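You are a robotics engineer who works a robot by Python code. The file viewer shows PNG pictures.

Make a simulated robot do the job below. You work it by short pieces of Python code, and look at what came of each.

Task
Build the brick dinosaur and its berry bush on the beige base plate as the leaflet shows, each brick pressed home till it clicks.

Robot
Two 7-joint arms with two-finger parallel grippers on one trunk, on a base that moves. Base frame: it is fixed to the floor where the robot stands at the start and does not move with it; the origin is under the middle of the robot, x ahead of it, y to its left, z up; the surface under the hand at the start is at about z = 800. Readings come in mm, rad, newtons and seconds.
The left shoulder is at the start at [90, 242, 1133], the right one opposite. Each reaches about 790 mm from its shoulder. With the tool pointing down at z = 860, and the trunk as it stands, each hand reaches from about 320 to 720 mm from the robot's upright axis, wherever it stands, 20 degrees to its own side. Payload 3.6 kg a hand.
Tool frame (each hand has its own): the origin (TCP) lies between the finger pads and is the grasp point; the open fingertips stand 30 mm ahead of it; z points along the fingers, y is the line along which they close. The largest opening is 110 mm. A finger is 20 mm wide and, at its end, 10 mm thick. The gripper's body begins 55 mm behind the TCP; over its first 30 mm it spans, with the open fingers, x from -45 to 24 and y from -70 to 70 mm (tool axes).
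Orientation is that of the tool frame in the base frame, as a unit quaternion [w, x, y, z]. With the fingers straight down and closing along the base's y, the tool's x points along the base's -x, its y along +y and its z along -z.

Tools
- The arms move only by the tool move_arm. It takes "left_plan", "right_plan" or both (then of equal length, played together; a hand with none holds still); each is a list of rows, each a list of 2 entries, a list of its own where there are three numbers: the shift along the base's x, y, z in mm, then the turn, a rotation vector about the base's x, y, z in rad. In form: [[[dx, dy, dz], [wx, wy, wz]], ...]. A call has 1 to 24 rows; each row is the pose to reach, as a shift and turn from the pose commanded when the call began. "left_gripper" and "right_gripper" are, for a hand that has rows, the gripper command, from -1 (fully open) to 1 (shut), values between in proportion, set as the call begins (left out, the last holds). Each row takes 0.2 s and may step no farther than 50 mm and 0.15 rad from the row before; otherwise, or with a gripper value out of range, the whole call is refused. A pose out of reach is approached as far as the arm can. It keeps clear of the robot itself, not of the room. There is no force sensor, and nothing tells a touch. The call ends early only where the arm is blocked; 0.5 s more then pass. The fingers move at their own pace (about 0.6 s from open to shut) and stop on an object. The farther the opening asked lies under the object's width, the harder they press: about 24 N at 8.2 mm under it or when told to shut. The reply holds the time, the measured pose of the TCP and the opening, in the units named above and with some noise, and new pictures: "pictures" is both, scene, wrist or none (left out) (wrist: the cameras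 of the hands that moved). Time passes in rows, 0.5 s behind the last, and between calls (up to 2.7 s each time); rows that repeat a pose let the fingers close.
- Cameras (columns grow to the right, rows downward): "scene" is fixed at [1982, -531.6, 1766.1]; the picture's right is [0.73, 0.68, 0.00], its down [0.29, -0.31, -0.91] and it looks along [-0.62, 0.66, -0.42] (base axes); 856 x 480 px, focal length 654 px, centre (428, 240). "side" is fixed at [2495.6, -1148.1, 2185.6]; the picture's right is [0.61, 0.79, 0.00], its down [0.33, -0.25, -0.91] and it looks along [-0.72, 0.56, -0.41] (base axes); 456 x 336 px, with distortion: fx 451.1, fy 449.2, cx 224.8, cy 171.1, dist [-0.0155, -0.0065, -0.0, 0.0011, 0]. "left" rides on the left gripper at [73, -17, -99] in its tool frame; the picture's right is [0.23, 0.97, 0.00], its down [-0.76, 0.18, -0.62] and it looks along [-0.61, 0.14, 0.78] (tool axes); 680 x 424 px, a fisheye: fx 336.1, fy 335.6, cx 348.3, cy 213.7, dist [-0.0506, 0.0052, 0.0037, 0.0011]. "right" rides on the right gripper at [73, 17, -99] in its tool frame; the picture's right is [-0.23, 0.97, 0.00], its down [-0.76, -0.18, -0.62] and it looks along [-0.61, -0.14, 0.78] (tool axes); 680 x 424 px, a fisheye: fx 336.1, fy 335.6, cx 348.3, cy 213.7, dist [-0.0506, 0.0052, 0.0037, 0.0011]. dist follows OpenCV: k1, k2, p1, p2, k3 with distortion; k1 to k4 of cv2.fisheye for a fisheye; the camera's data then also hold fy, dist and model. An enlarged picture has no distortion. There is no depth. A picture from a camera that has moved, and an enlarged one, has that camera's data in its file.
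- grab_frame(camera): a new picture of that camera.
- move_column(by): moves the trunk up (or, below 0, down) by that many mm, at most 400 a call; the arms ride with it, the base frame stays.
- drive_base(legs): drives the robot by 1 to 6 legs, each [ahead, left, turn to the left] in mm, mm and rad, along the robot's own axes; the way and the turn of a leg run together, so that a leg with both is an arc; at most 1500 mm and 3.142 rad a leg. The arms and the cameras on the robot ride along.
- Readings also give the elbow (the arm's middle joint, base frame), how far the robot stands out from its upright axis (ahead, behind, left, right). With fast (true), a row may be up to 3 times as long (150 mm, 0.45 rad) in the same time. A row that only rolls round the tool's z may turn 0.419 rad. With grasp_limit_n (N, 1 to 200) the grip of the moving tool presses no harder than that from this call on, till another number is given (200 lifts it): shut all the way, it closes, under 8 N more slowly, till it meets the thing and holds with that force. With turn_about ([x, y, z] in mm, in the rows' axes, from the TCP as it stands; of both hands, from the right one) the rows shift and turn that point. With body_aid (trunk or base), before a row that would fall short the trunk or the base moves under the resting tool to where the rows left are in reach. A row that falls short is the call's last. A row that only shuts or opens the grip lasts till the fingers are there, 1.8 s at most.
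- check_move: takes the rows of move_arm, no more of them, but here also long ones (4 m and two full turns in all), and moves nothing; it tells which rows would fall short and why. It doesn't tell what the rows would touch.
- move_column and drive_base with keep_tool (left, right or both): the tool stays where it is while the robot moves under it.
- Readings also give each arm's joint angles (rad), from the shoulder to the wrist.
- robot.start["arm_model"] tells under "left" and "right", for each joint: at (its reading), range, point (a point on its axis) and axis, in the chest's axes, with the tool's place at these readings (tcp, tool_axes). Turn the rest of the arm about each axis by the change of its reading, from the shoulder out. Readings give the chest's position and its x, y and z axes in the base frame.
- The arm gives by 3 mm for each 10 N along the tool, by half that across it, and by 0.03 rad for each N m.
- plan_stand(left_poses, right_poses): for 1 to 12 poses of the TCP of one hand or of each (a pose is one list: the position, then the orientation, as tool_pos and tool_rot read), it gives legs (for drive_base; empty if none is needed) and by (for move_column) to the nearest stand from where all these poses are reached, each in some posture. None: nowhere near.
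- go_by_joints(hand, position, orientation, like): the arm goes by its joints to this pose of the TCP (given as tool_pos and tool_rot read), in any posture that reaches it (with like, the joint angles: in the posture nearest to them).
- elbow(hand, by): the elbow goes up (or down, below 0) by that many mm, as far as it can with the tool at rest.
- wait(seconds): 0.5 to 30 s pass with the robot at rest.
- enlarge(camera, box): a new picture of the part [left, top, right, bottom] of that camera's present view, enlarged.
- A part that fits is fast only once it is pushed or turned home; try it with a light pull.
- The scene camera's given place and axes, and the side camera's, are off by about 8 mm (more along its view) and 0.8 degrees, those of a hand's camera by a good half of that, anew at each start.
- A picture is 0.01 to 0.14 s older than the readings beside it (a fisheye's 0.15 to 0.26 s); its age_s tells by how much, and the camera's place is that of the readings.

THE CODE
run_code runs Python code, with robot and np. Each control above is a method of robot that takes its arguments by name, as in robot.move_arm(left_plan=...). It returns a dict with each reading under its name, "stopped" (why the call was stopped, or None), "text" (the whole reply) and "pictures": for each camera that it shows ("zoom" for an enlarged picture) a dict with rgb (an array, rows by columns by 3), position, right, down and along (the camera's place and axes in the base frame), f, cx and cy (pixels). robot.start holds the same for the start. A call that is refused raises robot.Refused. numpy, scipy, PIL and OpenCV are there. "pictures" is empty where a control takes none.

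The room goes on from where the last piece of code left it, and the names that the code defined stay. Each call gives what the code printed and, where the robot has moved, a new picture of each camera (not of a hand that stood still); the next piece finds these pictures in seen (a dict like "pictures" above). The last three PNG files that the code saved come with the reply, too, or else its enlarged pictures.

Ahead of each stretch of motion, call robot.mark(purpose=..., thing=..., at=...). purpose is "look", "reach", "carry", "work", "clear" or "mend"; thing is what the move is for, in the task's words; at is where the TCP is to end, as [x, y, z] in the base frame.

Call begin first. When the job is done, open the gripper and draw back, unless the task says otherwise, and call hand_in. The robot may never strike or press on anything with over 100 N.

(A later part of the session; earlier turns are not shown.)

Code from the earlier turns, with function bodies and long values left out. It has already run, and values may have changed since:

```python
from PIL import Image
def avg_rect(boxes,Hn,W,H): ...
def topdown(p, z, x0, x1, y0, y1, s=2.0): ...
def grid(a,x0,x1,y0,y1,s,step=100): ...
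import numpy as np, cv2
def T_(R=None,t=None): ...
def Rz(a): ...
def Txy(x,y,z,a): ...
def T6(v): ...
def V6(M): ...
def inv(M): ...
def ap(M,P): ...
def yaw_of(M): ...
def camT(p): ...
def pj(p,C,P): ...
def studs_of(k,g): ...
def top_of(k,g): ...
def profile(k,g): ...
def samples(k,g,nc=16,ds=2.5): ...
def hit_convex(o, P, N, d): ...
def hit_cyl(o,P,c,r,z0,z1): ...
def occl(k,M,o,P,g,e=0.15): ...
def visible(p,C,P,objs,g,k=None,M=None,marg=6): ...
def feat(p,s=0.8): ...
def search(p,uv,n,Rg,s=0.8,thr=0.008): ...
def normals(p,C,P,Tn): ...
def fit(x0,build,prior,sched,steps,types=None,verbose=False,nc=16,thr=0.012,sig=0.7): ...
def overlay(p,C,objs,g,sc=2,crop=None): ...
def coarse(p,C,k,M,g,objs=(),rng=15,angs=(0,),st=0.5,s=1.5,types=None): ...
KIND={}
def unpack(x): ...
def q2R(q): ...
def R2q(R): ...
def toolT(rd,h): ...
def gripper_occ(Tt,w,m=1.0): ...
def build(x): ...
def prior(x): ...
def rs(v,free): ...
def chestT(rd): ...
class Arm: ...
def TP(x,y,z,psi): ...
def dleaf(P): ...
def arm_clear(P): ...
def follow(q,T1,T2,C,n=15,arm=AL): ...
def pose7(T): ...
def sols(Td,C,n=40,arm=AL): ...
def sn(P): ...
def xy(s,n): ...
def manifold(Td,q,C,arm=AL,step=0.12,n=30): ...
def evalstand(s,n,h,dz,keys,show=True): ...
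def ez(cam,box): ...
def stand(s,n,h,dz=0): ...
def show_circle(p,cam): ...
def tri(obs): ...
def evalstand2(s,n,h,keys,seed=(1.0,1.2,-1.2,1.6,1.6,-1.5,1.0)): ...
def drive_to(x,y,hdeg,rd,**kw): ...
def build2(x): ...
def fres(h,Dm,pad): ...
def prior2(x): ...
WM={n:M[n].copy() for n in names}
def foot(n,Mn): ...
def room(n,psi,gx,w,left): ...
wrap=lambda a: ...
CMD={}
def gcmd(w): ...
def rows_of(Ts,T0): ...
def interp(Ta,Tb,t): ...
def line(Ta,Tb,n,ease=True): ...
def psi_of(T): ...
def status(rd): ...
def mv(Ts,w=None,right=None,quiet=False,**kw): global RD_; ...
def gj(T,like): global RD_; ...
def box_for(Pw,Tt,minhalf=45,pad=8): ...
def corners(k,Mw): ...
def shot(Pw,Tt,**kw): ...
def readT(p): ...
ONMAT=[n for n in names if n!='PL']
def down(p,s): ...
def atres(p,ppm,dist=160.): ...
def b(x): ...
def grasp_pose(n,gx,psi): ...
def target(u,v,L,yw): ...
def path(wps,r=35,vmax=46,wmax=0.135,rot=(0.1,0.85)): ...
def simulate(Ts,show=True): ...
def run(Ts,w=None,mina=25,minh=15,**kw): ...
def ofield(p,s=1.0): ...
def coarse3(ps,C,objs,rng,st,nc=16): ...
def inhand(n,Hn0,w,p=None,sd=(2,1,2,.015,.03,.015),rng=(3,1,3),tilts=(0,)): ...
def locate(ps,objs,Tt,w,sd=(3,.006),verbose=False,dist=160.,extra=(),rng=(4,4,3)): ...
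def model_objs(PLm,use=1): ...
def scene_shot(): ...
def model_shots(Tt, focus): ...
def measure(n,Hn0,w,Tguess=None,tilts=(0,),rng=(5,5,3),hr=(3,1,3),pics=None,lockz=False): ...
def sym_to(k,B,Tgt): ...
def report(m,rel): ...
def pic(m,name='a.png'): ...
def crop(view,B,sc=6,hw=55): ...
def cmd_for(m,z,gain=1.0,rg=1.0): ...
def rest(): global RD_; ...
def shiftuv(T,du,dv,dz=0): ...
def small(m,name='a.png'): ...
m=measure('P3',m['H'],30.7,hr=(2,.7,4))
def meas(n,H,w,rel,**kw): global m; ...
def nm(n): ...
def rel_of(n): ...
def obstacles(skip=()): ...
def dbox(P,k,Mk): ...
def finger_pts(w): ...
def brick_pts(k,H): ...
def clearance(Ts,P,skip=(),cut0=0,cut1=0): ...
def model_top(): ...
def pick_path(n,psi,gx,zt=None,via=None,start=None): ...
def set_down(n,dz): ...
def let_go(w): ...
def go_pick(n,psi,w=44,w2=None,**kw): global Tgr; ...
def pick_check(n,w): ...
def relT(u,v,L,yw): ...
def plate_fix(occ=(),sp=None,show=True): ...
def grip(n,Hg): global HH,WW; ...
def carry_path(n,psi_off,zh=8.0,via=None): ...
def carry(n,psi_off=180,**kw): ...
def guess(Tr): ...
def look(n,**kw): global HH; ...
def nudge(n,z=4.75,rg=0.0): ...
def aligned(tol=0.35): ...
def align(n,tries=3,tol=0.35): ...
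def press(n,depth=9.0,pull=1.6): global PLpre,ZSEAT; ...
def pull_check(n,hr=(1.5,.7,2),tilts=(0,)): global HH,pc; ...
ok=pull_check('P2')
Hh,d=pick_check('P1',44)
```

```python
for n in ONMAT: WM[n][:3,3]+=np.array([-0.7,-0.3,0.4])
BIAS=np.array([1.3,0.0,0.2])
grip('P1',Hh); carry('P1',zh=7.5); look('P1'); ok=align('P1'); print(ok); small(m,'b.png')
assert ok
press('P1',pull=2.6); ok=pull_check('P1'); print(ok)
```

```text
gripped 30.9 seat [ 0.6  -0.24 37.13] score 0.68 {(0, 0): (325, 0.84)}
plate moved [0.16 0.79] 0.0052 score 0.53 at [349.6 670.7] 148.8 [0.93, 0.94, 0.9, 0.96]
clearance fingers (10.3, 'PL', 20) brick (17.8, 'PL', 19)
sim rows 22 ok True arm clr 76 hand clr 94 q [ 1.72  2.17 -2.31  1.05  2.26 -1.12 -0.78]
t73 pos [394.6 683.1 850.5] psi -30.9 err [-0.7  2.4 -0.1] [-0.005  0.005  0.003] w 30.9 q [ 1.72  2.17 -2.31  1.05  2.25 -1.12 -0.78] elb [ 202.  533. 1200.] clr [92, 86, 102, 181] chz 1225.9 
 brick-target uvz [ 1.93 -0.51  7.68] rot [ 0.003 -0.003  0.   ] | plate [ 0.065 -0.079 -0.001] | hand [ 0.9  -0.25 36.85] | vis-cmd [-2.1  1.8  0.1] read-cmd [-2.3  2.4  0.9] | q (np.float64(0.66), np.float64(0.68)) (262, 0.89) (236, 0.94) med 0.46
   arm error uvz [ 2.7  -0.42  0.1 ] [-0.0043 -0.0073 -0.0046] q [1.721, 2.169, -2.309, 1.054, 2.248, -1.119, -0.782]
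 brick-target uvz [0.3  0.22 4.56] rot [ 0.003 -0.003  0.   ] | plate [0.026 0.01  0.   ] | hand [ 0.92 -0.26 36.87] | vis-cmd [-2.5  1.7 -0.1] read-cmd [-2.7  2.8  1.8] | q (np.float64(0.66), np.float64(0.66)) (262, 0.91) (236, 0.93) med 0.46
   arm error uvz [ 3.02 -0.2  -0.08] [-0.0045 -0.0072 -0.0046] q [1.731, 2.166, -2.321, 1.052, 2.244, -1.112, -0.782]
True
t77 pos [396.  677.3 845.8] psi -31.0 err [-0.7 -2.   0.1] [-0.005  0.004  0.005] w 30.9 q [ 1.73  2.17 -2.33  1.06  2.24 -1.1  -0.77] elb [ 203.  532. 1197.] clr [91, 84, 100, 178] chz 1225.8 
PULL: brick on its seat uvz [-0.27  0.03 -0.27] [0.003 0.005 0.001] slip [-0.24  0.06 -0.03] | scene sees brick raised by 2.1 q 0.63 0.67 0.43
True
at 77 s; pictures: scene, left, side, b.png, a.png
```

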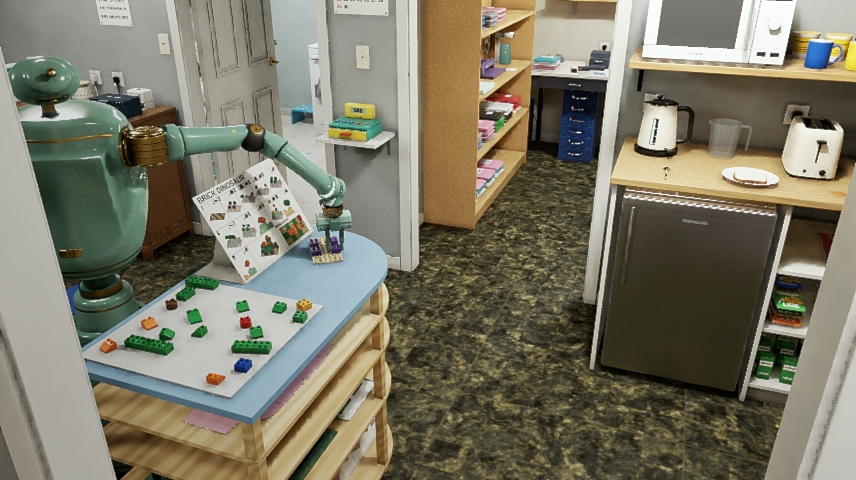

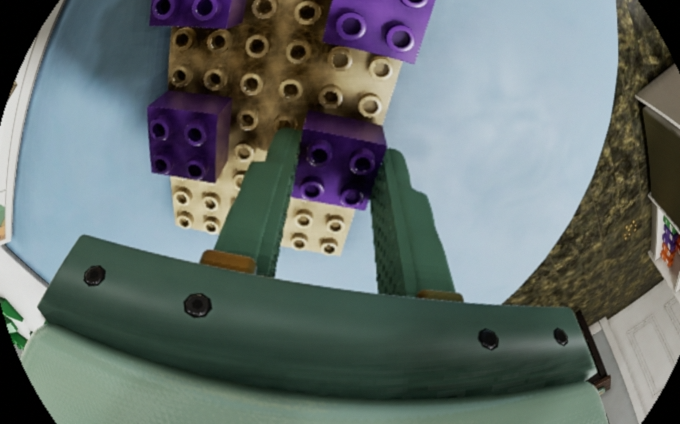

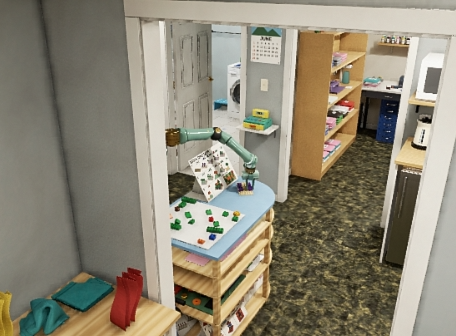

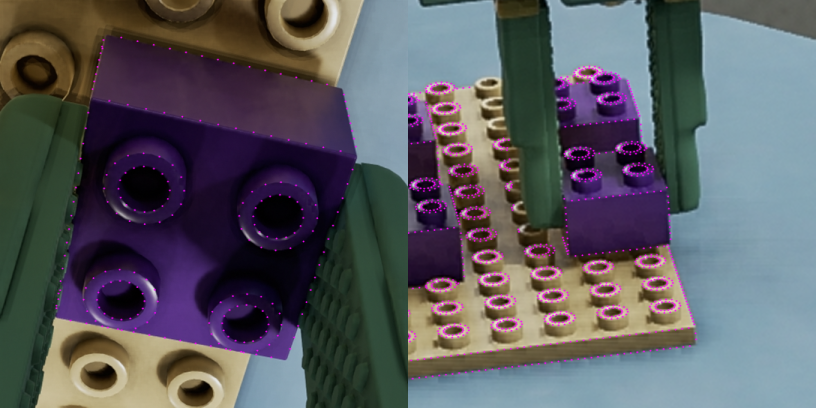

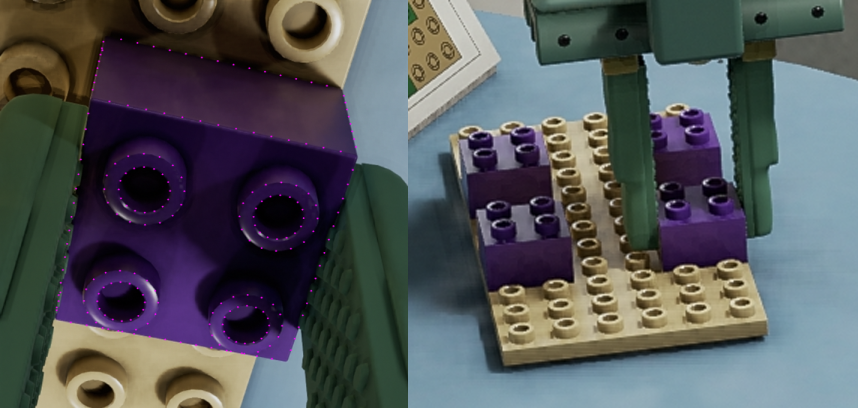

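```python
def done(n,w=44):
    set_down(n,CMD['left'][2,3]-ZSEAT); let_go(w)
done('P1')
go_pick('S3',-15); rest()
Hh,d=pick_check('S3',44)
```

```text
opening 43.6
finger clearance (6.0, 'S3', 15)
sim rows 17 ok True arm clr 74 hand clr 72 q [ 1.06  1.33 -1.55  2.1   1.51 -1.37  1.67]
t82 pos [439.1 139.7 844.3] psi -15.3 err [ 0.6 -3.5 -2. ] [-0.001 -0.004  0.001] w 43.6 q [ 1.07  1.32 -1.57  2.09  1.49 -1.36  1.67] elb [ 407.  397. 1164.] clr [78, 86, 145, 186] chz 1229.5 
brick in tool, off by [ 1.3  1.4 -0.9] [ 0.    -0.006 -0.001] score 0.66 {(0, 0): (220, 0.91)}
at 83 s; pictures: scene, left, side, a.png
```

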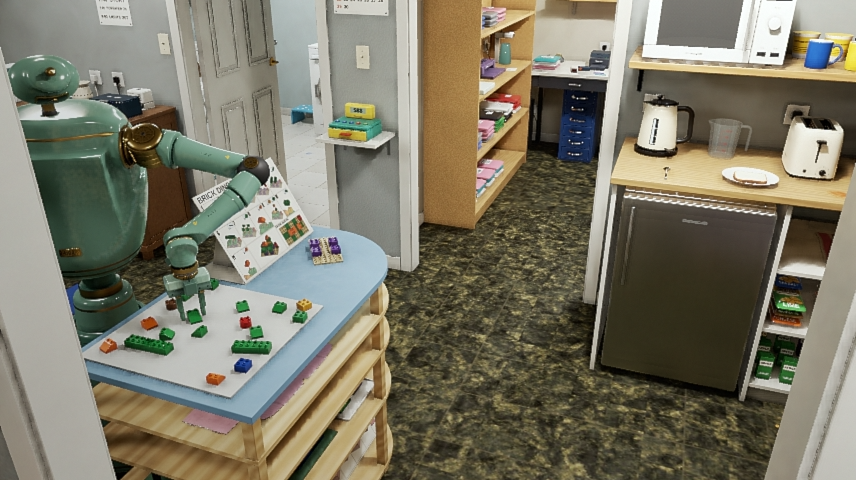

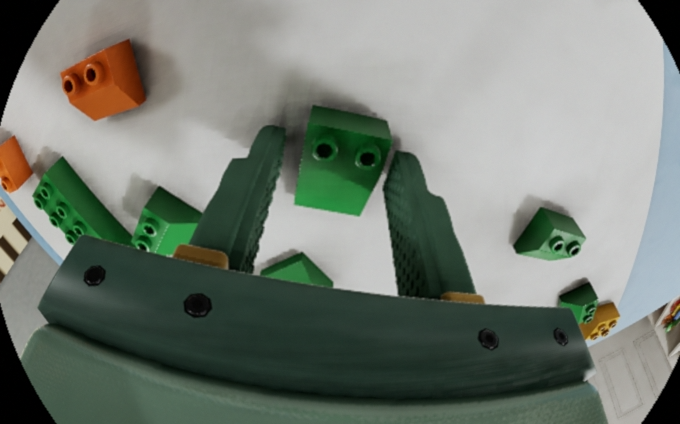

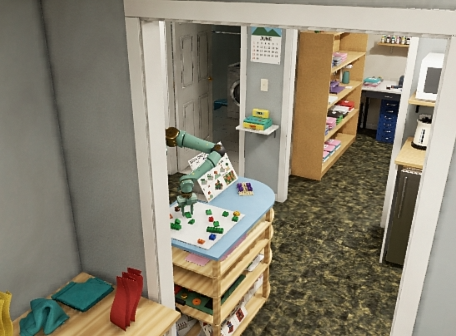

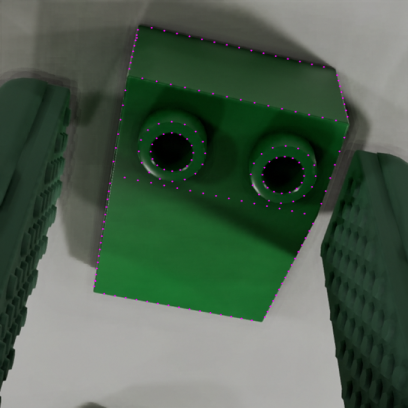

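```python
def carry(n,psi_off=180,away=(0,0),**kw):
    global BIAS
    plate_fix(); B0=BIAS.copy(); BIAS=B0-np.r_[away,0]; Ts=carry_path(n,psi_off,**kw); BIAS=B0
    c1=clearance(Ts,finger_pts(WW+1)); c2=clearance(Ts,brick_pts(KIND[n],HH),cut0=8,skip=('PL',)); print('clearance fingers',c1,'brick',c2)
    assert c1[0]>1.0 and c2[0]>2
    robot.mark(purpose='carry',thing=nm(n),at=[float(a) for a in Ts[-1][:3,3]-[0,0,8]])
    run(Ts+[Ts[-1]]); rest()
BIAS=np.array([1.6,0.0,0.2])
grip('S3',Hh); carry('S3',zh=7.5,away=(-2.5,0)); look('S3'); small(m,'b.png')
```

```text
gripped 30.3 seat [-4.48 -0.14 36.54] score 0.64 {(0, 0): (203, 0.9)}
plate moved [-1.92  1.66] 0.0021 score 0.57 at [350.4 668.4] 148.9 [0.93, 0.92, 0.91, 0.96, 0.96]
clearance fingers (9.7, 'PL', 14) brick (4.3, 'P2', 13)
sim rows 16 ok True arm clr 80 hand clr 75 q [ 1.54  2.12 -2.28  1.27  2.23 -0.95 -0.65]
t87 pos [411.8 632.8 848.9] psi -31.0 err [ 0.   1.3 -1.1] [-0.001  0.004 -0.005] w 30.3 q [ 1.58  2.14 -2.27  1.28  2.18 -1.   -0.61] elb [ 209.  532. 1220.] clr [99, 102, 123, 177] chz 1227.3 
 brick-target uvz [-2.86  0.65  6.  ] rot [ 0.003 -0.006  0.003] | plate [-0.001 -0.012  0.001] | hand [-4.21 -0.21 36.31] | vis-cmd [-0.9 -0.1 -1.5] read-cmd [-1.   1.1 -0.9] | q (np.float64(0.6), np.float64(0.66)) (176, 0.88) (155, 0.88) med 0.45
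   arm error uvz [ 0.67  0.54 -1.49] [-0.0012 -0.0081  0.0047] q [1.583, 2.142, -2.267, 1.279, 2.18, -0.998, -0.609]
at 88 s; pictures: scene, left, side, b.png
```

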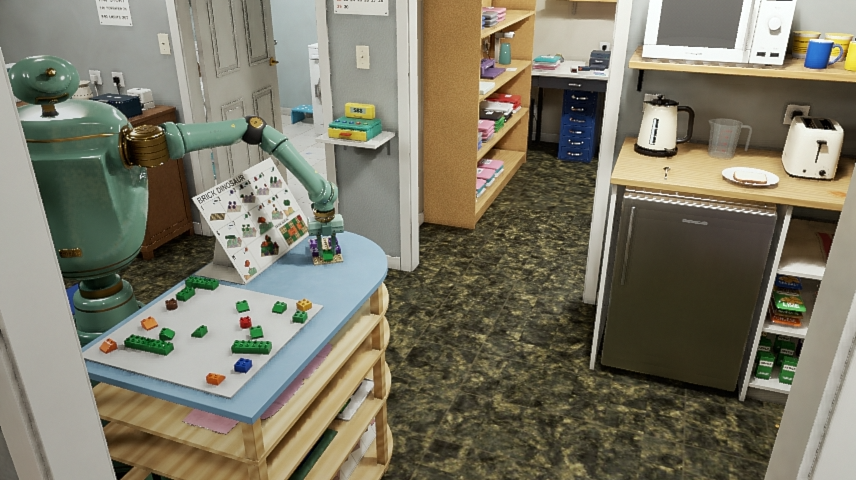

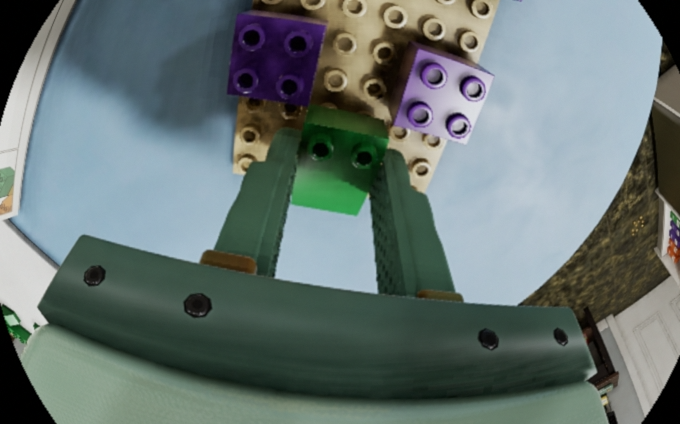

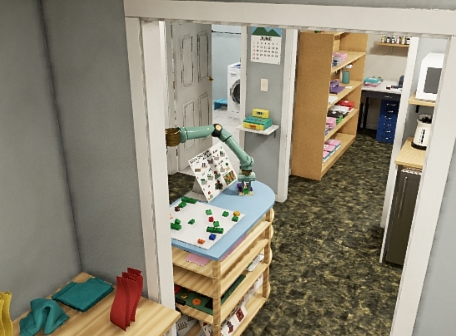

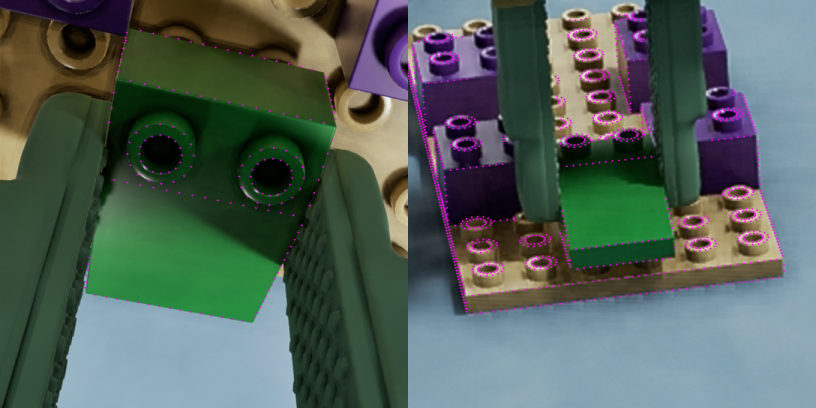

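```python
ok=align('S3'); print(ok); small(m,'b.png')
assert ok
press('S3',depth=11,pull=2.4); ok=pull_check('S3'); print(ok)
```

```text
brick-target uvz [-0.06 -0.31  4.62] rot [ 0.003 -0.006  0.004] | plate [ 0.016  0.    -0.   ] | hand [-4.26 -0.18 36.36] | vis-cmd [-0.7  0.1 -1.6] read-cmd [-0.5  0.9 -0.4] | q (np.float64(0.61), np.float64(0.62)) (171, 0.87) (155, 0.9) med 0.44
   arm error uvz [ 0.66  0.29 -1.57] [-0.0011 -0.0085  0.0052] q [1.59, 2.143, -2.276, 1.271, 2.182, -0.998, -0.62]
True
t90 pos [412.  633.3 846.6] psi -31.0 err [ 2.3 -0.3  0.1] [ 0.001  0.004 -0.005] w 30.3 q [ 1.59  2.14 -2.28  1.27  2.18 -1.   -0.62] elb [ 212.  531. 1221.] clr [99, 101, 122, 177] chz 1227.2 
PULL: brick on its seat uvz [-0.3   0.02 -0.29] [-0.001  0.005 -0.001] slip [-0.31  0.02  0.18] | scene sees brick raised by 3.1 q 0.60 0.65 0.51
True
at 91 s; pictures: scene, side, b.png, a.png
```

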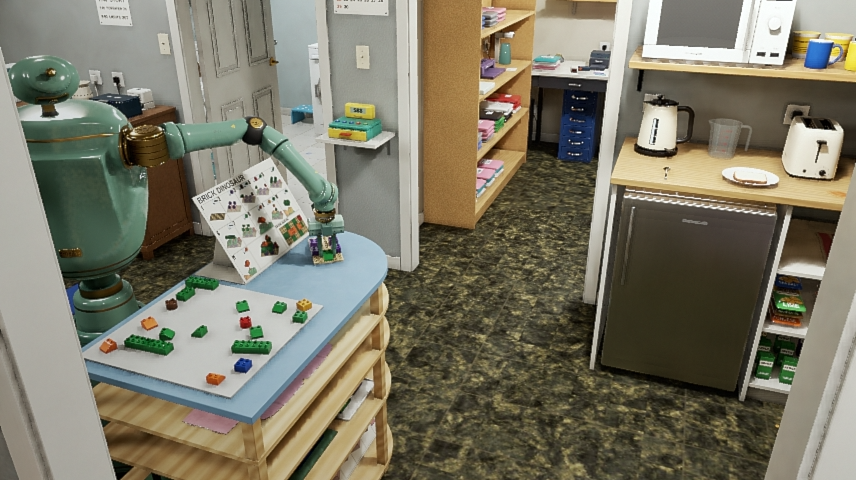

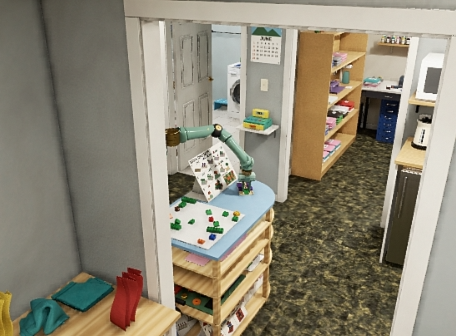

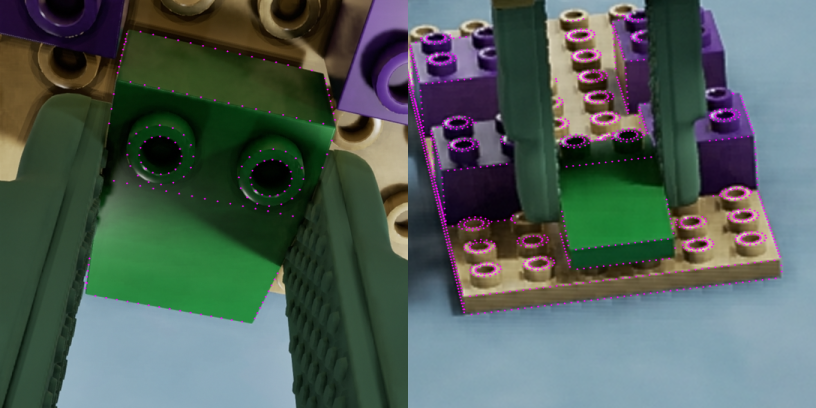

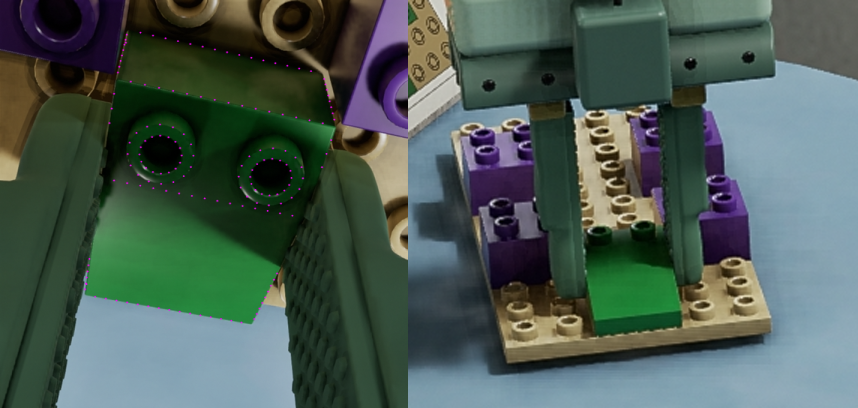

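```python
HP=np.array([[x,y,z] for x in(-45,-10,24) for y in np.linspace(-72,72,7) for z in(-55,-80,-105)]+[[x,y,z] for x in (40,66,92) for y in (-35,-15,5) for z in (-85,-102,-120)]+[[x,y,z] for x in(-10,10) for y in (-38,38) for z in (30,0,-30)]+[[45*np.cos(a),45*np.sin(a),z] for a in np.arange(12)*np.pi/6 for z in (-115,-140,-165)],float)
set_down('S3',3.0); let_go(44)
go_pick('BR',-90,via=[[470,480,905],[440,230,903]]); rest()
Hh,d=pick_check('BR',44)
```

```text
opening 44.7
finger clearance (6.0, 'BR', 15)
sim rows 17 ok True arm clr 72 hand clr 81 q [ 1.08  1.25 -1.73  2.37  1.3  -1.46  0.78]
t96 pos [343.2 131.6 843.7] psi -90.5 err [ 3.6  3.7 -2.6] [ 0.001 -0.004  0.002] w 44.7 q [ 1.07  1.26 -1.73  2.36  1.29 -1.44  0.76] elb [ 411.  387. 1151.] clr [74, 80, 102, 143] chz 1228.3 
brick in tool, off by [-2.3 -2.3 -1.9] [-0.    -0.001 -0.003] score 0.70 {(0, 0): (318, 0.95)}
at 96 s; pictures: scene, left, side, a.png
```

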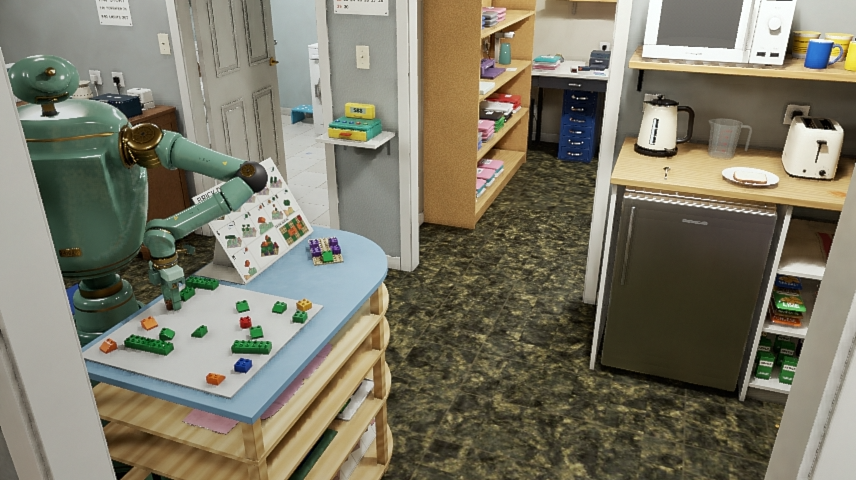

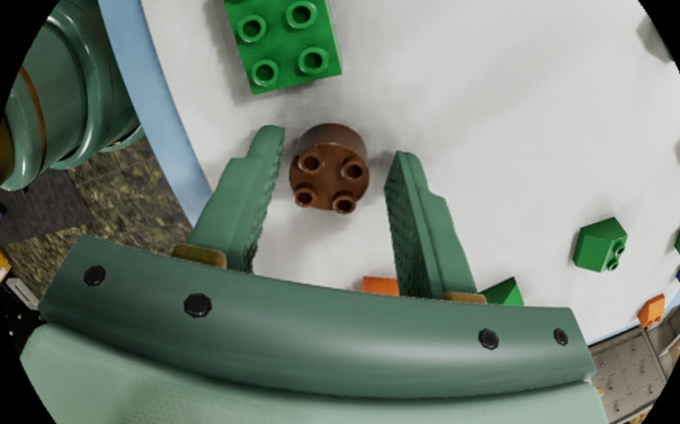

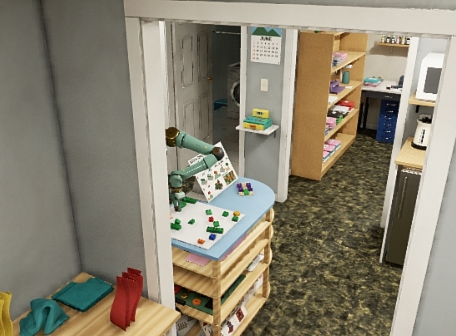

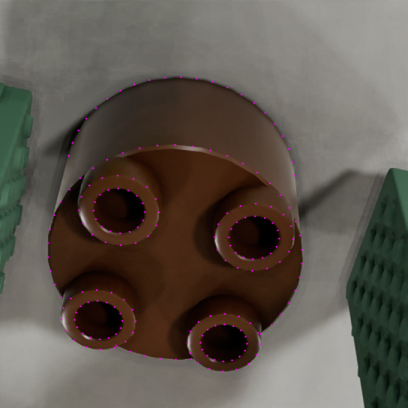

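```python
def centre(d):
    Tn=CMD['left']@T_(t=d); mv([Tn],quiet=True); return T_(t=-np.array(d))
Hh=centre([d[0],d[1],d[2]+0.6])@Hh
grip('BR',Hh); carry('BR',zh=7.5,via=[[440,230,903],[450,490,905]]); look('BR'); small(m,'b.png')
```

```text
gripped 30.6 seat [ 1.51 -0.06 37.45] score 0.67 {(0, 0): (317, 0.93)}
plate moved [-2.2   0.28] 0.0029 score 0.56 at [352.1 667. ] 149.1 [0.91, 0.94, 0.88, 0.96, 0.93, 0.87]
clearance fingers (10.6, 'PL', 18) brick (13.1, 'P3', 17)
sim rows 20 ok True arm clr 62 hand clr 17 q [ 1.59  2.48 -2.3   1.35  2.14 -0.97 -0.89]
t103 pos [270.3 680.2 849.5] psi -31.2 err [ 0.6  1.1 -1.4] [0.001 0.002 0.003] w 30.6 q [ 1.57  2.47 -2.3   1.35  2.16 -0.96 -0.9 ] elb [ 106.  533. 1227.] clr [109, 104, 63, 81] chz 1224.4 
 brick-target uvz [-0.43 -0.18  5.98] rot [ 0.002 -0.004 -0.004] | plate [ 0.007  0.01  -0.   ] | hand [ 1.55 -0.1  37.52] | vis-cmd [-0.6  0.7 -1.3] read-cmd [0.4 1.4 0.4] | q (np.float64(0.63), np.float64(0.68)) (253, 0.89) (224, 0.89) med 0.47
   arm error uvz [ 0.86 -0.26 -1.27] [ 0.0014 -0.0077 -0.0036] q [1.573, 2.471, -2.304, 1.349, 2.161, -0.962, -0.899]
at 103 s; pictures: scene, left, side, b.png
```

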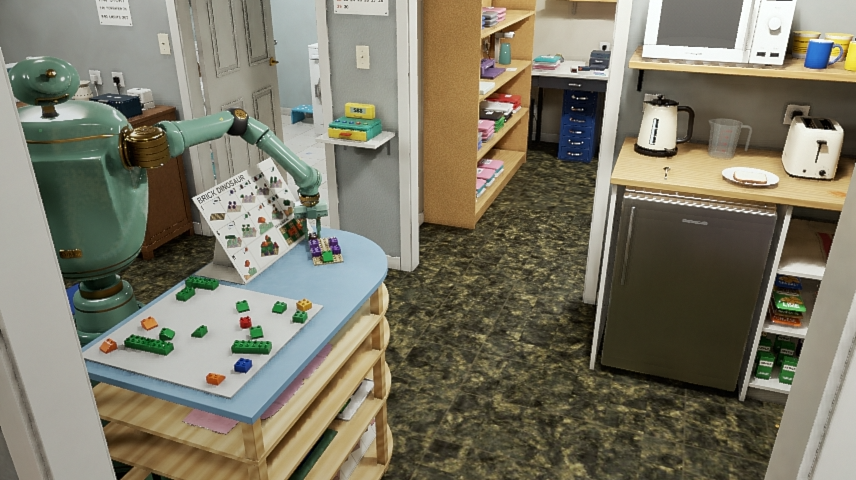

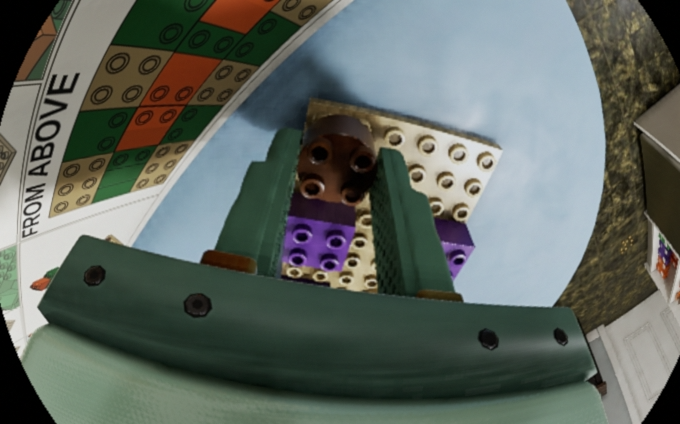

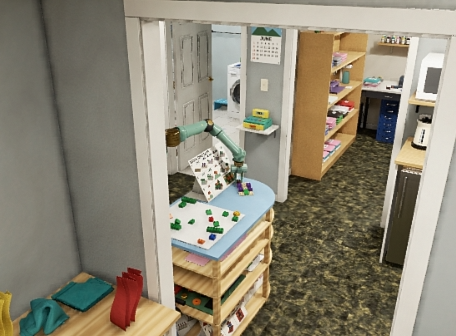

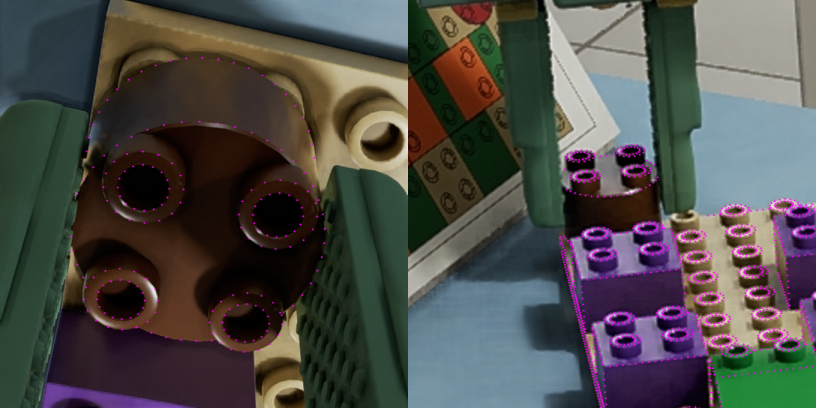

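```python
ok=align('BR'); print(ok); small(m,'b.png')
assert ok
press('BR',depth=9,pull=1.8); ok=pull_check('BR'); print(ok)
```

```text
brick-target uvz [-0.28  0.7   4.7 ] rot [ 0.002 -0.003 -0.004] | plate [-0.021 -0.027 -0.001] | hand [ 1.49 -0.08 37.52] | vis-cmd [-0.7  0.  -1.3] read-cmd [-1.   1.3 -0.6] | q (np.float64(0.62), np.float64(0.68)) (255, 0.89) (222, 0.91) med 0.48
   arm error uvz [ 0.64  0.37 -1.32] [ 0.002  -0.0076 -0.0044] q [1.576, 2.471, -2.307, 1.351, 2.157, -0.958, -0.899]
 brick-target uvz [ 0.11 -0.62  5.22] rot [ 0.001 -0.002 -0.004] | plate [0.006 0.031 0.001] | hand [ 1.44 -0.1  37.62] | vis-cmd [-0.6  0.5 -0.8] read-cmd [-1.3  2.1 -0.2] | q (np.float64(0.62), np.float64(0.68)) (253, 0.88) (222, 0.87) med 0.47
   arm error uvz [ 0.77 -0.16 -0.76] [ 0.0013 -0.0076 -0.0033] q [1.578, 2.471, -2.306, 1.344, 2.161, -0.963, -0.902]
 brick-target uvz [0.25 0.57 5.8 ] rot [ 0.003 -0.004 -0.004] | plate [-0.001 -0.015 -0.   ] | hand [ 1.5  -0.12 37.59] | vis-cmd [-1.   0.2  0.3] read-cmd [-0.8  0.2  1. ] | q (np.float64(0.62), np.float64(0.69)) (253, 0.91) (222, 0.88) med 0.47
   arm error uvz [0.96 0.32 0.26] [ 0.002  -0.0081 -0.0039] q [1.573, 2.473, -2.304, 1.353, 2.159, -0.96, -0.899]
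False
Traceback (most recent call last):
  File "code65", line 3, in <module>
    assert ok
           ^^
AssertionError
at 106 s; pictures: scene, side, b.png
```

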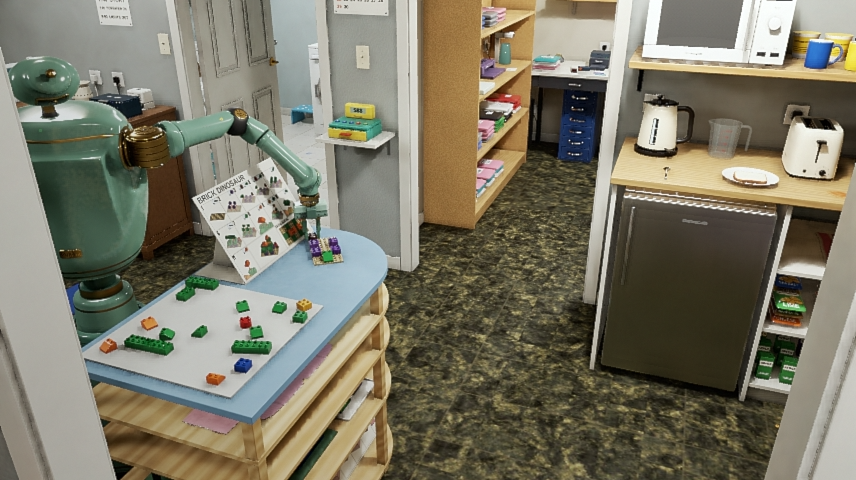

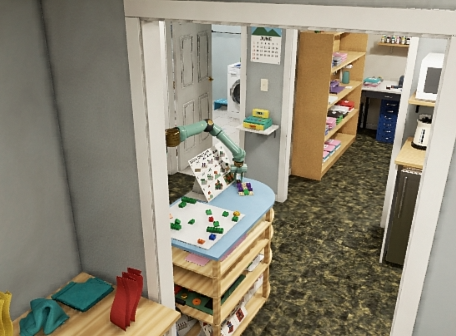

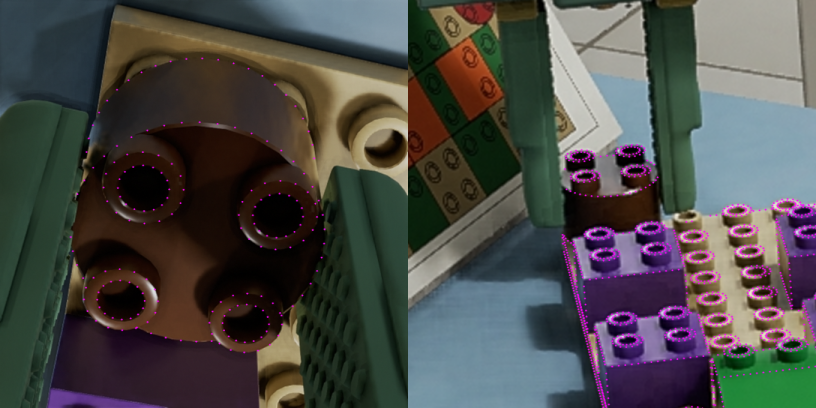

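```python
def nudge(n,z=4.7,gain=None):
    d=m['d']; g=np.array([np.sign(a)*max(abs(a)-0.25,abs(a)*0.4) for a in d[:2]]) if gain is None else d[:2]*gain
    mv([shiftuv(CMD['left'],-g[0],-g[1],z-d[2])],quiet=True); rest(); look(n)
nudge('BR',z=4.6); ok=aligned(0.42); print(ok); small(m,'b.png')
if ok:
    press('BR',depth=9,pull=1.8); ok=pull_check('BR'); print(ok)
```

```text
brick-target uvz [-0.17  0.55  4.28] rot [ 0.002 -0.002 -0.004] | plate [0.01  0.035 0.001] | hand [ 1.45 -0.1  37.62] | vis-cmd [-1.  -0.3 -0. ] read-cmd [0.2 2.5 0.4] | q (np.float64(0.61), np.float64(0.69)) (253, 0.9) (222, 0.9) med 0.48
   arm error uvz [ 0.7   0.74 -0.04] [ 0.0014 -0.0076 -0.0029] q [1.578, 2.471, -2.307, 1.349, 2.157, -0.958, -0.899]
False
at 107 s; pictures: scene, side, b.png
```

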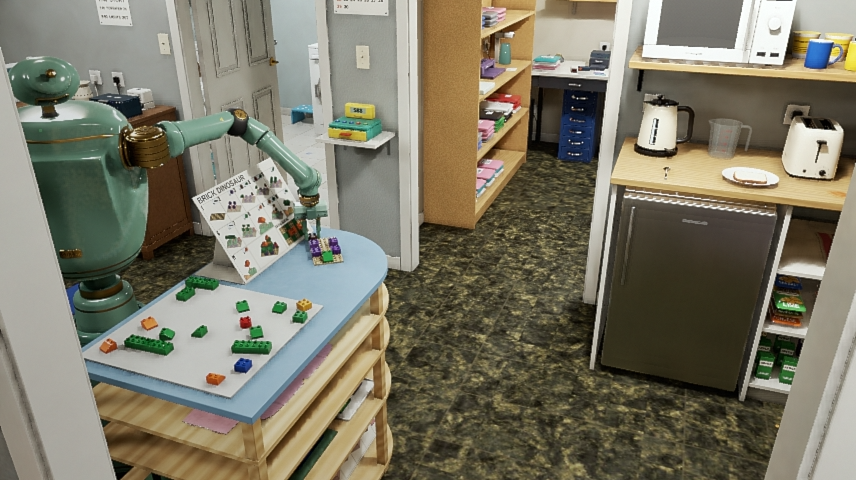

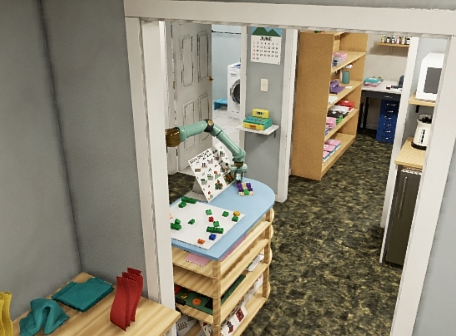

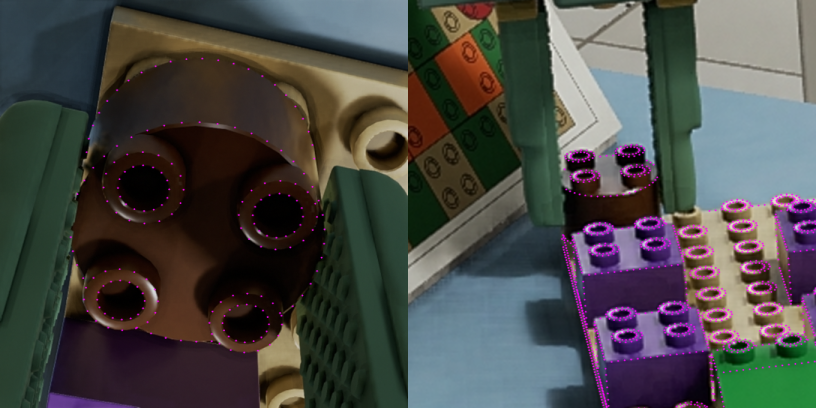

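```python
mv([shiftuv(CMD['left'],0.1,-0.33,0.05)],quiet=True); rest(); look('BR'); ok=aligned(0.45); print(ok); small(m,'b.png')
if ok:
    press('BR',depth=9,pull=1.8); ok=pull_check('BR'); print(ok)
```

```text
brick-target uvz [0.7  0.11 3.94] rot [ 0.002 -0.003 -0.004] | plate [-0.    -0.007 -0.   ] | hand [ 1.46 -0.09 37.64] | vis-cmd [-1.6  0.2 -0.4] read-cmd [-1.4  1.3  0.9] | q (np.float64(0.62), np.float64(0.69)) (253, 0.9) (222, 0.91) med 0.47
   arm error uvz [ 1.46  0.62 -0.41] [ 0.0018 -0.0076 -0.0031] q [1.58, 2.471, -2.309, 1.344, 2.159, -0.96, -0.902]
False
at 108 s; pictures: scene, side, b.png
```

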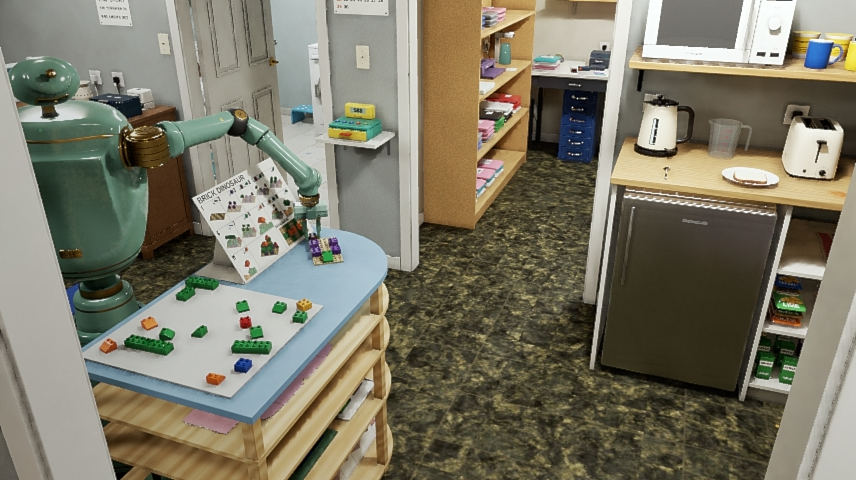

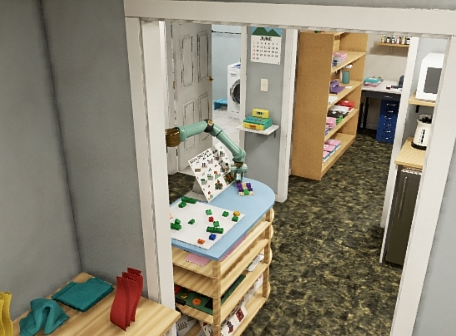

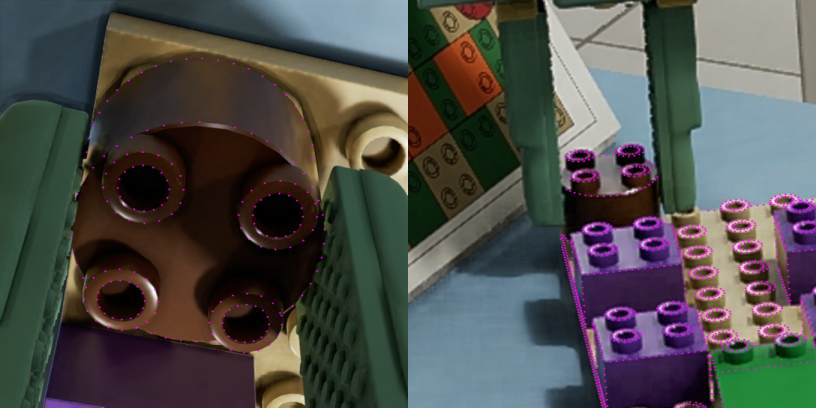

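```python
def press(n,depth=9.0,pull=2.2,duv=(0,0)):
    global ZSEAT,PLpre
    T0=CMD['left']; z0=m['d'][2]; ZSEAT=T0[2,3]-z0; PLpre=WM['PL'].copy()
    zs=[z0-1.2,0.5,-0.5*depth,-depth,-depth,-0.45*depth]+([pull] if pull else [-0.5])
    robot.mark(purpose='work',thing=nm(n),at=[float(T0[0,3]),float(T0[1,3]),float(ZSEAT)])
    mv([shiftuv(T0,duv[0],duv[1],z-z0) for z in zs]); rest()
press('BR',depth=9,pull=2.0,duv=(-0.4,-0.15)); ok=pull_check('BR'); print(ok)
```

```text
t110 pos [269.1 679.2 845.3] psi -31.2 err [-0.8 -0.6 -0.9] [0.003 0.003 0.003] w 30.6 q [ 1.58  2.47 -2.32  1.34  2.15 -0.96 -0.9 ] elb [ 108.  533. 1227.] clr [108, 101, 61, 78] chz 1224.3 
PULL: brick on its seat uvz [-0.14  0.07 -0.24] [ 0.003  0.005 -0.004] slip [-0.05 -0.09 -0.13] | scene sees brick raised by 2.0 q 0.62 0.69 0.36
True
at 111 s; pictures: scene, side, a.png
```

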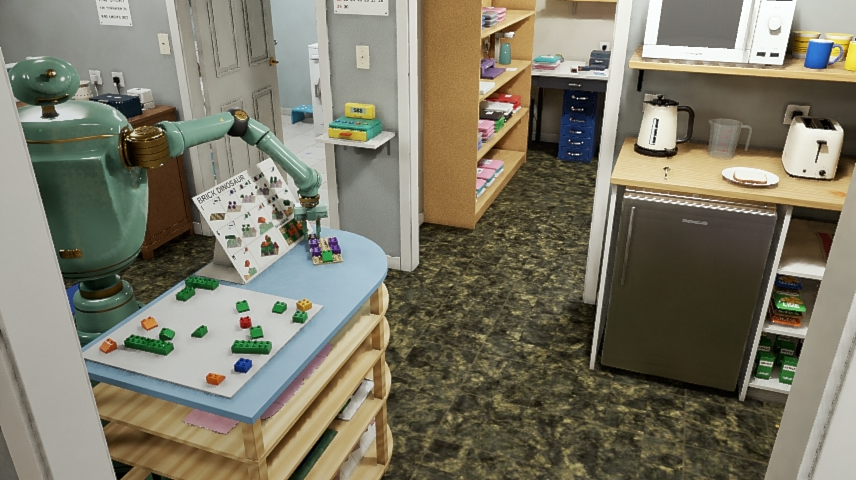

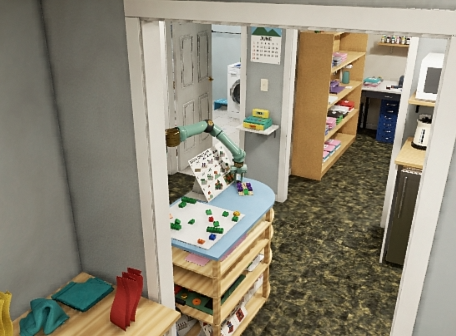

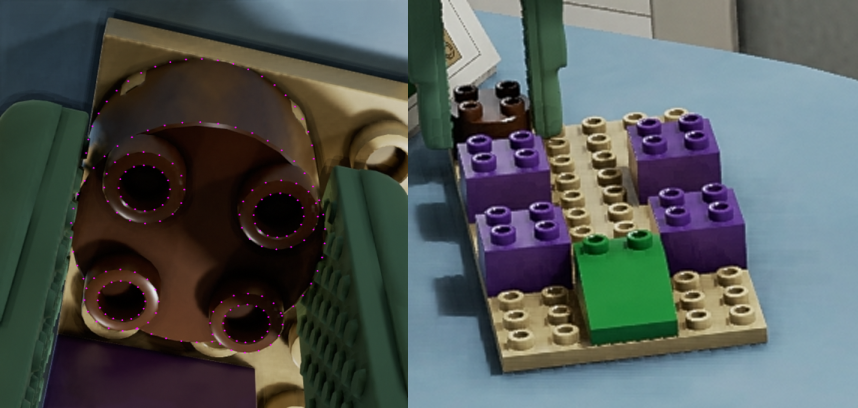

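```python
done('BR',42)
go_pick('RD',-19,w=42); rest()
Hh,d=pick_check('RD',42)
def maybe_centre(Hh,d,tx=2.0,ty=2.0,tz=(-1.6,1.2)):
    if abs(d[0])>tx or abs(d[1])>ty or not tz[0]<d[2]<tz[1]: return centre([d[0],d[1],d[2]+0.5])@Hh
    return Hh
Hh=maybe_centre(Hh,d)
grip('RD',Hh); carry('RD',zh=7.5); look('RD'); small(m,'b.png')
```

```text
opening 42.3
finger clearance (5.0, 'RD', 15)
sim rows 17 ok True arm clr 71 hand clr 25 q [ 0.99  1.37 -1.36  1.61  1.77 -1.3   0.98]
t115 pos [571.5 222.5 847.8] psi -18.9 err [-2.8  0.6  1.5] [-0.002 -0.002  0.003] w 42.3 q [ 0.98  1.37 -1.36  1.61  1.76 -1.29  0.98] elb [ 401.  414. 1176.] clr [78, 87, 185, 242] chz 1228.9 
brick in tool, off by [-2.1 -0.7  1.3] [ 0.001 -0.002 -0.003] score 0.72 {(0, 0): (319, 0.94)}
gripped 30.4 seat [ 0.09 -0.12 37.43] score 0.66 {(0, 0): (317, 0.91)}
plate moved [-0.13  0.56] -0.0019 score 0.54 at [351.9 666.5] 149.0 [0.91, 0.97, 0.92, 0.96, 0.95, 0.88, 0.87]
clearance fingers (10.6, 'BR', 15) brick (2.8, 'BR', 15)
sim rows 17 ok True arm clr 78 hand clr 26 q [ 1.5   2.47 -2.28  1.39  2.21 -0.94 -0.9 ]
t121 pos [269.7 678.2 866.5] psi -30.3 err [ 1.3 -1.2 -3.6] [ 0.001  0.002 -0.008] w 30.4 q [ 1.51  2.48 -2.28  1.39  2.19 -0.96 -0.88] elb [ 110.  532. 1249.] clr [113, 121, 74, 88] chz 1226.1 
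 brick-target uvz [-1.87  0.48  3.88] rot [ 0.003 -0.014  0.005] | plate [-0.114  0.115  0.   ] | hand [ 0.16 -0.1  37.39] | vis-cmd [ 0.4 -0.9 -3.5] read-cmd [ 0.5  0.1 -3.6] | q (np.float64(0.66), np.float64(0.66)) (253, 0.91) (240, 0.86) med 0.45
   arm error uvz [-0.82  0.53 -3.46] [ 0.0025 -0.0095  0.0058] q [1.51, 2.475, -2.274, 1.388, 2.194, -0.96, -0.881]
at 121 s; pictures: scene, left, side, a.png, b.png
```

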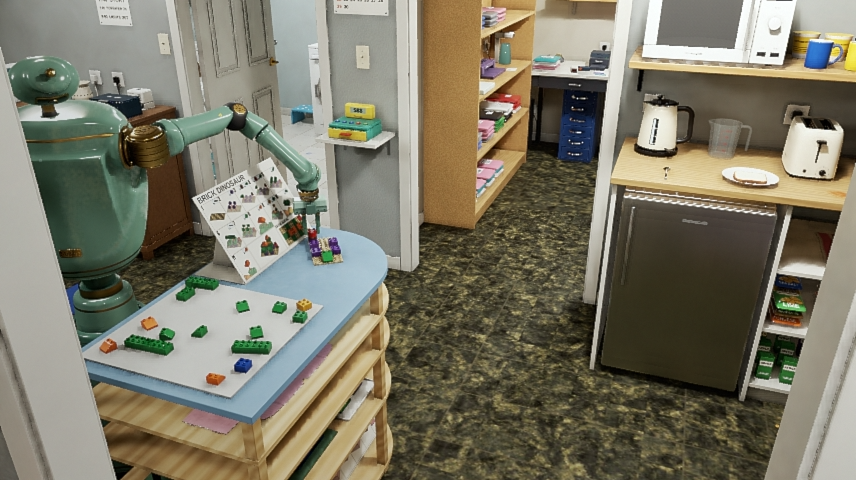

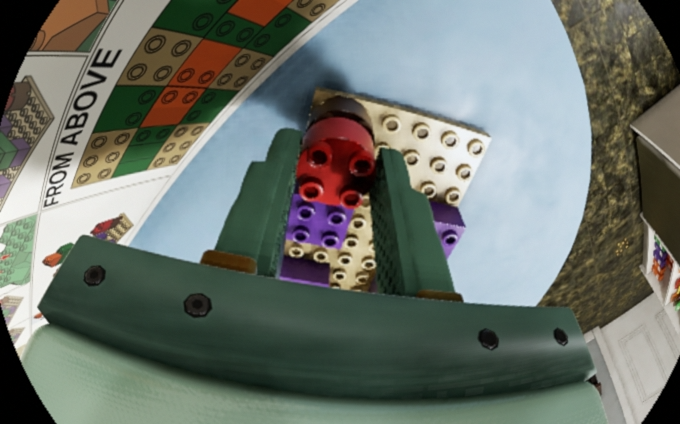

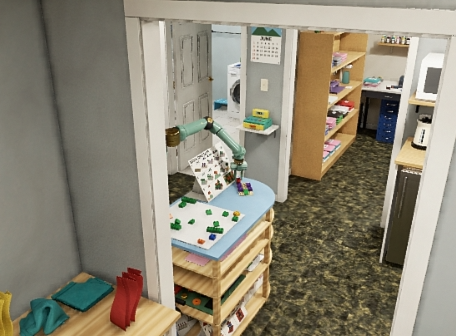

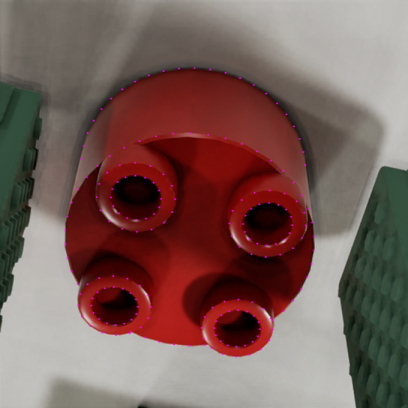

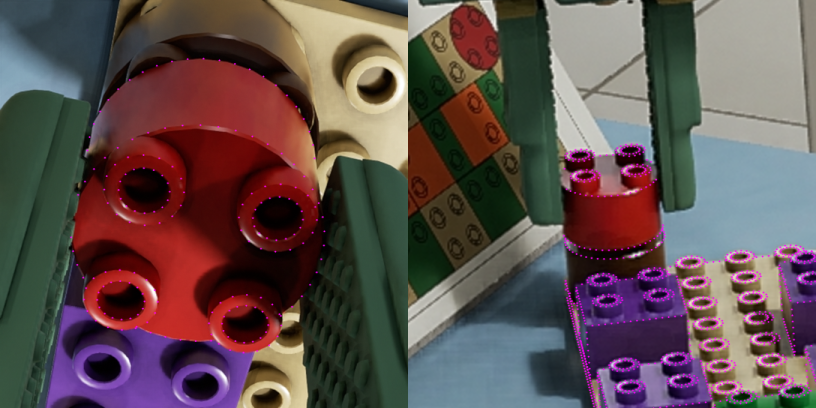

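```python
def seat(n,depth=9.0,pull=2.2,tol=0.62,tries=3):
    for i in range(tries+1):
        if aligned(tol): break
        if i==tries: return None
        nudge(n)
    d=m['d']; press(n,depth=depth,pull=pull,duv=tuple(-0.6*d[:2]))
    return pull_check(n)
d=m['d']; T1=shiftuv(CMD['left'],0,0,1.2); mv([T1,shiftuv(T1,-d[0]-0.2,-d[1],0)],quiet=True); rest(); look('RD')
ok=seat('RD'); print(ok)
```

```text
brick-target uvz [0.6  0.15 6.17] rot [ 0.004 -0.012  0.004] | plate [-0.025  0.015  0.   ] | hand [ 0.19 -0.12 37.37] | vis-cmd [-0.4 -0.6 -2.4] read-cmd [-0.  -0.4 -1.7] | q (np.float64(0.65), np.float64(0.67)) (253, 0.9) (240, 0.86) med 0.46
   arm error uvz [ 0.01  0.68 -2.39] [ 0.0024 -0.0073  0.0052] q [1.508, 2.484, -2.269, 1.388, 2.199, -0.967, -0.89]
 brick-target uvz [ 0.69 -0.23  4.89] rot [ 0.004 -0.012  0.004] | plate [-0.017 -0.002  0.   ] | hand [ 0.17 -0.08 37.35] | vis-cmd [-0.6 -0.1 -2.2] read-cmd [-0.9  0.2 -1.2] | q (np.float64(0.64), np.float64(0.67)) (253, 0.89) (240, 0.86) med 0.46
   arm error uvz [ 0.47  0.4  -2.22] [ 0.0024 -0.0068  0.0051] q [1.511, 2.482, -2.271, 1.382, 2.197, -0.965, -0.892]
 brick-target uvz [ 0.56 -0.34  5.61] rot [ 0.004 -0.012  0.004] | plate [-0.     0.023  0.   ] | hand [ 0.18 -0.1  37.34] | vis-cmd [-0.8  0.2 -1.3] read-cmd [-1.   0.3 -1.4] | q (np.float64(0.65), np.float64(0.67)) (253, 0.89) (240, 0.86) med 0.46
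   arm error uvz [ 0.74  0.23 -1.32] [ 0.0024 -0.0072  0.0056] q [1.51, 2.482, -2.269, 1.384, 2.199, -0.967, -0.89]
 brick-target uvz [0.52 0.32 5.85] rot [ 0.004 -0.012 -0.004] | plate [-0.006 -0.016 -0.   ] | hand [ 0.15 -0.09 37.37] | vis-cmd [-1.3 -0.1 -0.1] read-cmd [-0.3  0.1  1.8] | q (np.float64(0.66), np.float64(0.66)) (253, 0.91) (240, 0.85) med 0.46
   arm error uvz [ 1.04  0.76 -0.14] [ 0.0021 -0.0072 -0.0028] q [1.51, 2.485, -2.269, 1.388, 2.196, -0.967, -0.895]
None
at 126 s; pictures: scene, side, 505_zoom.png, 506_zoom.png, 507_zoom.png
```

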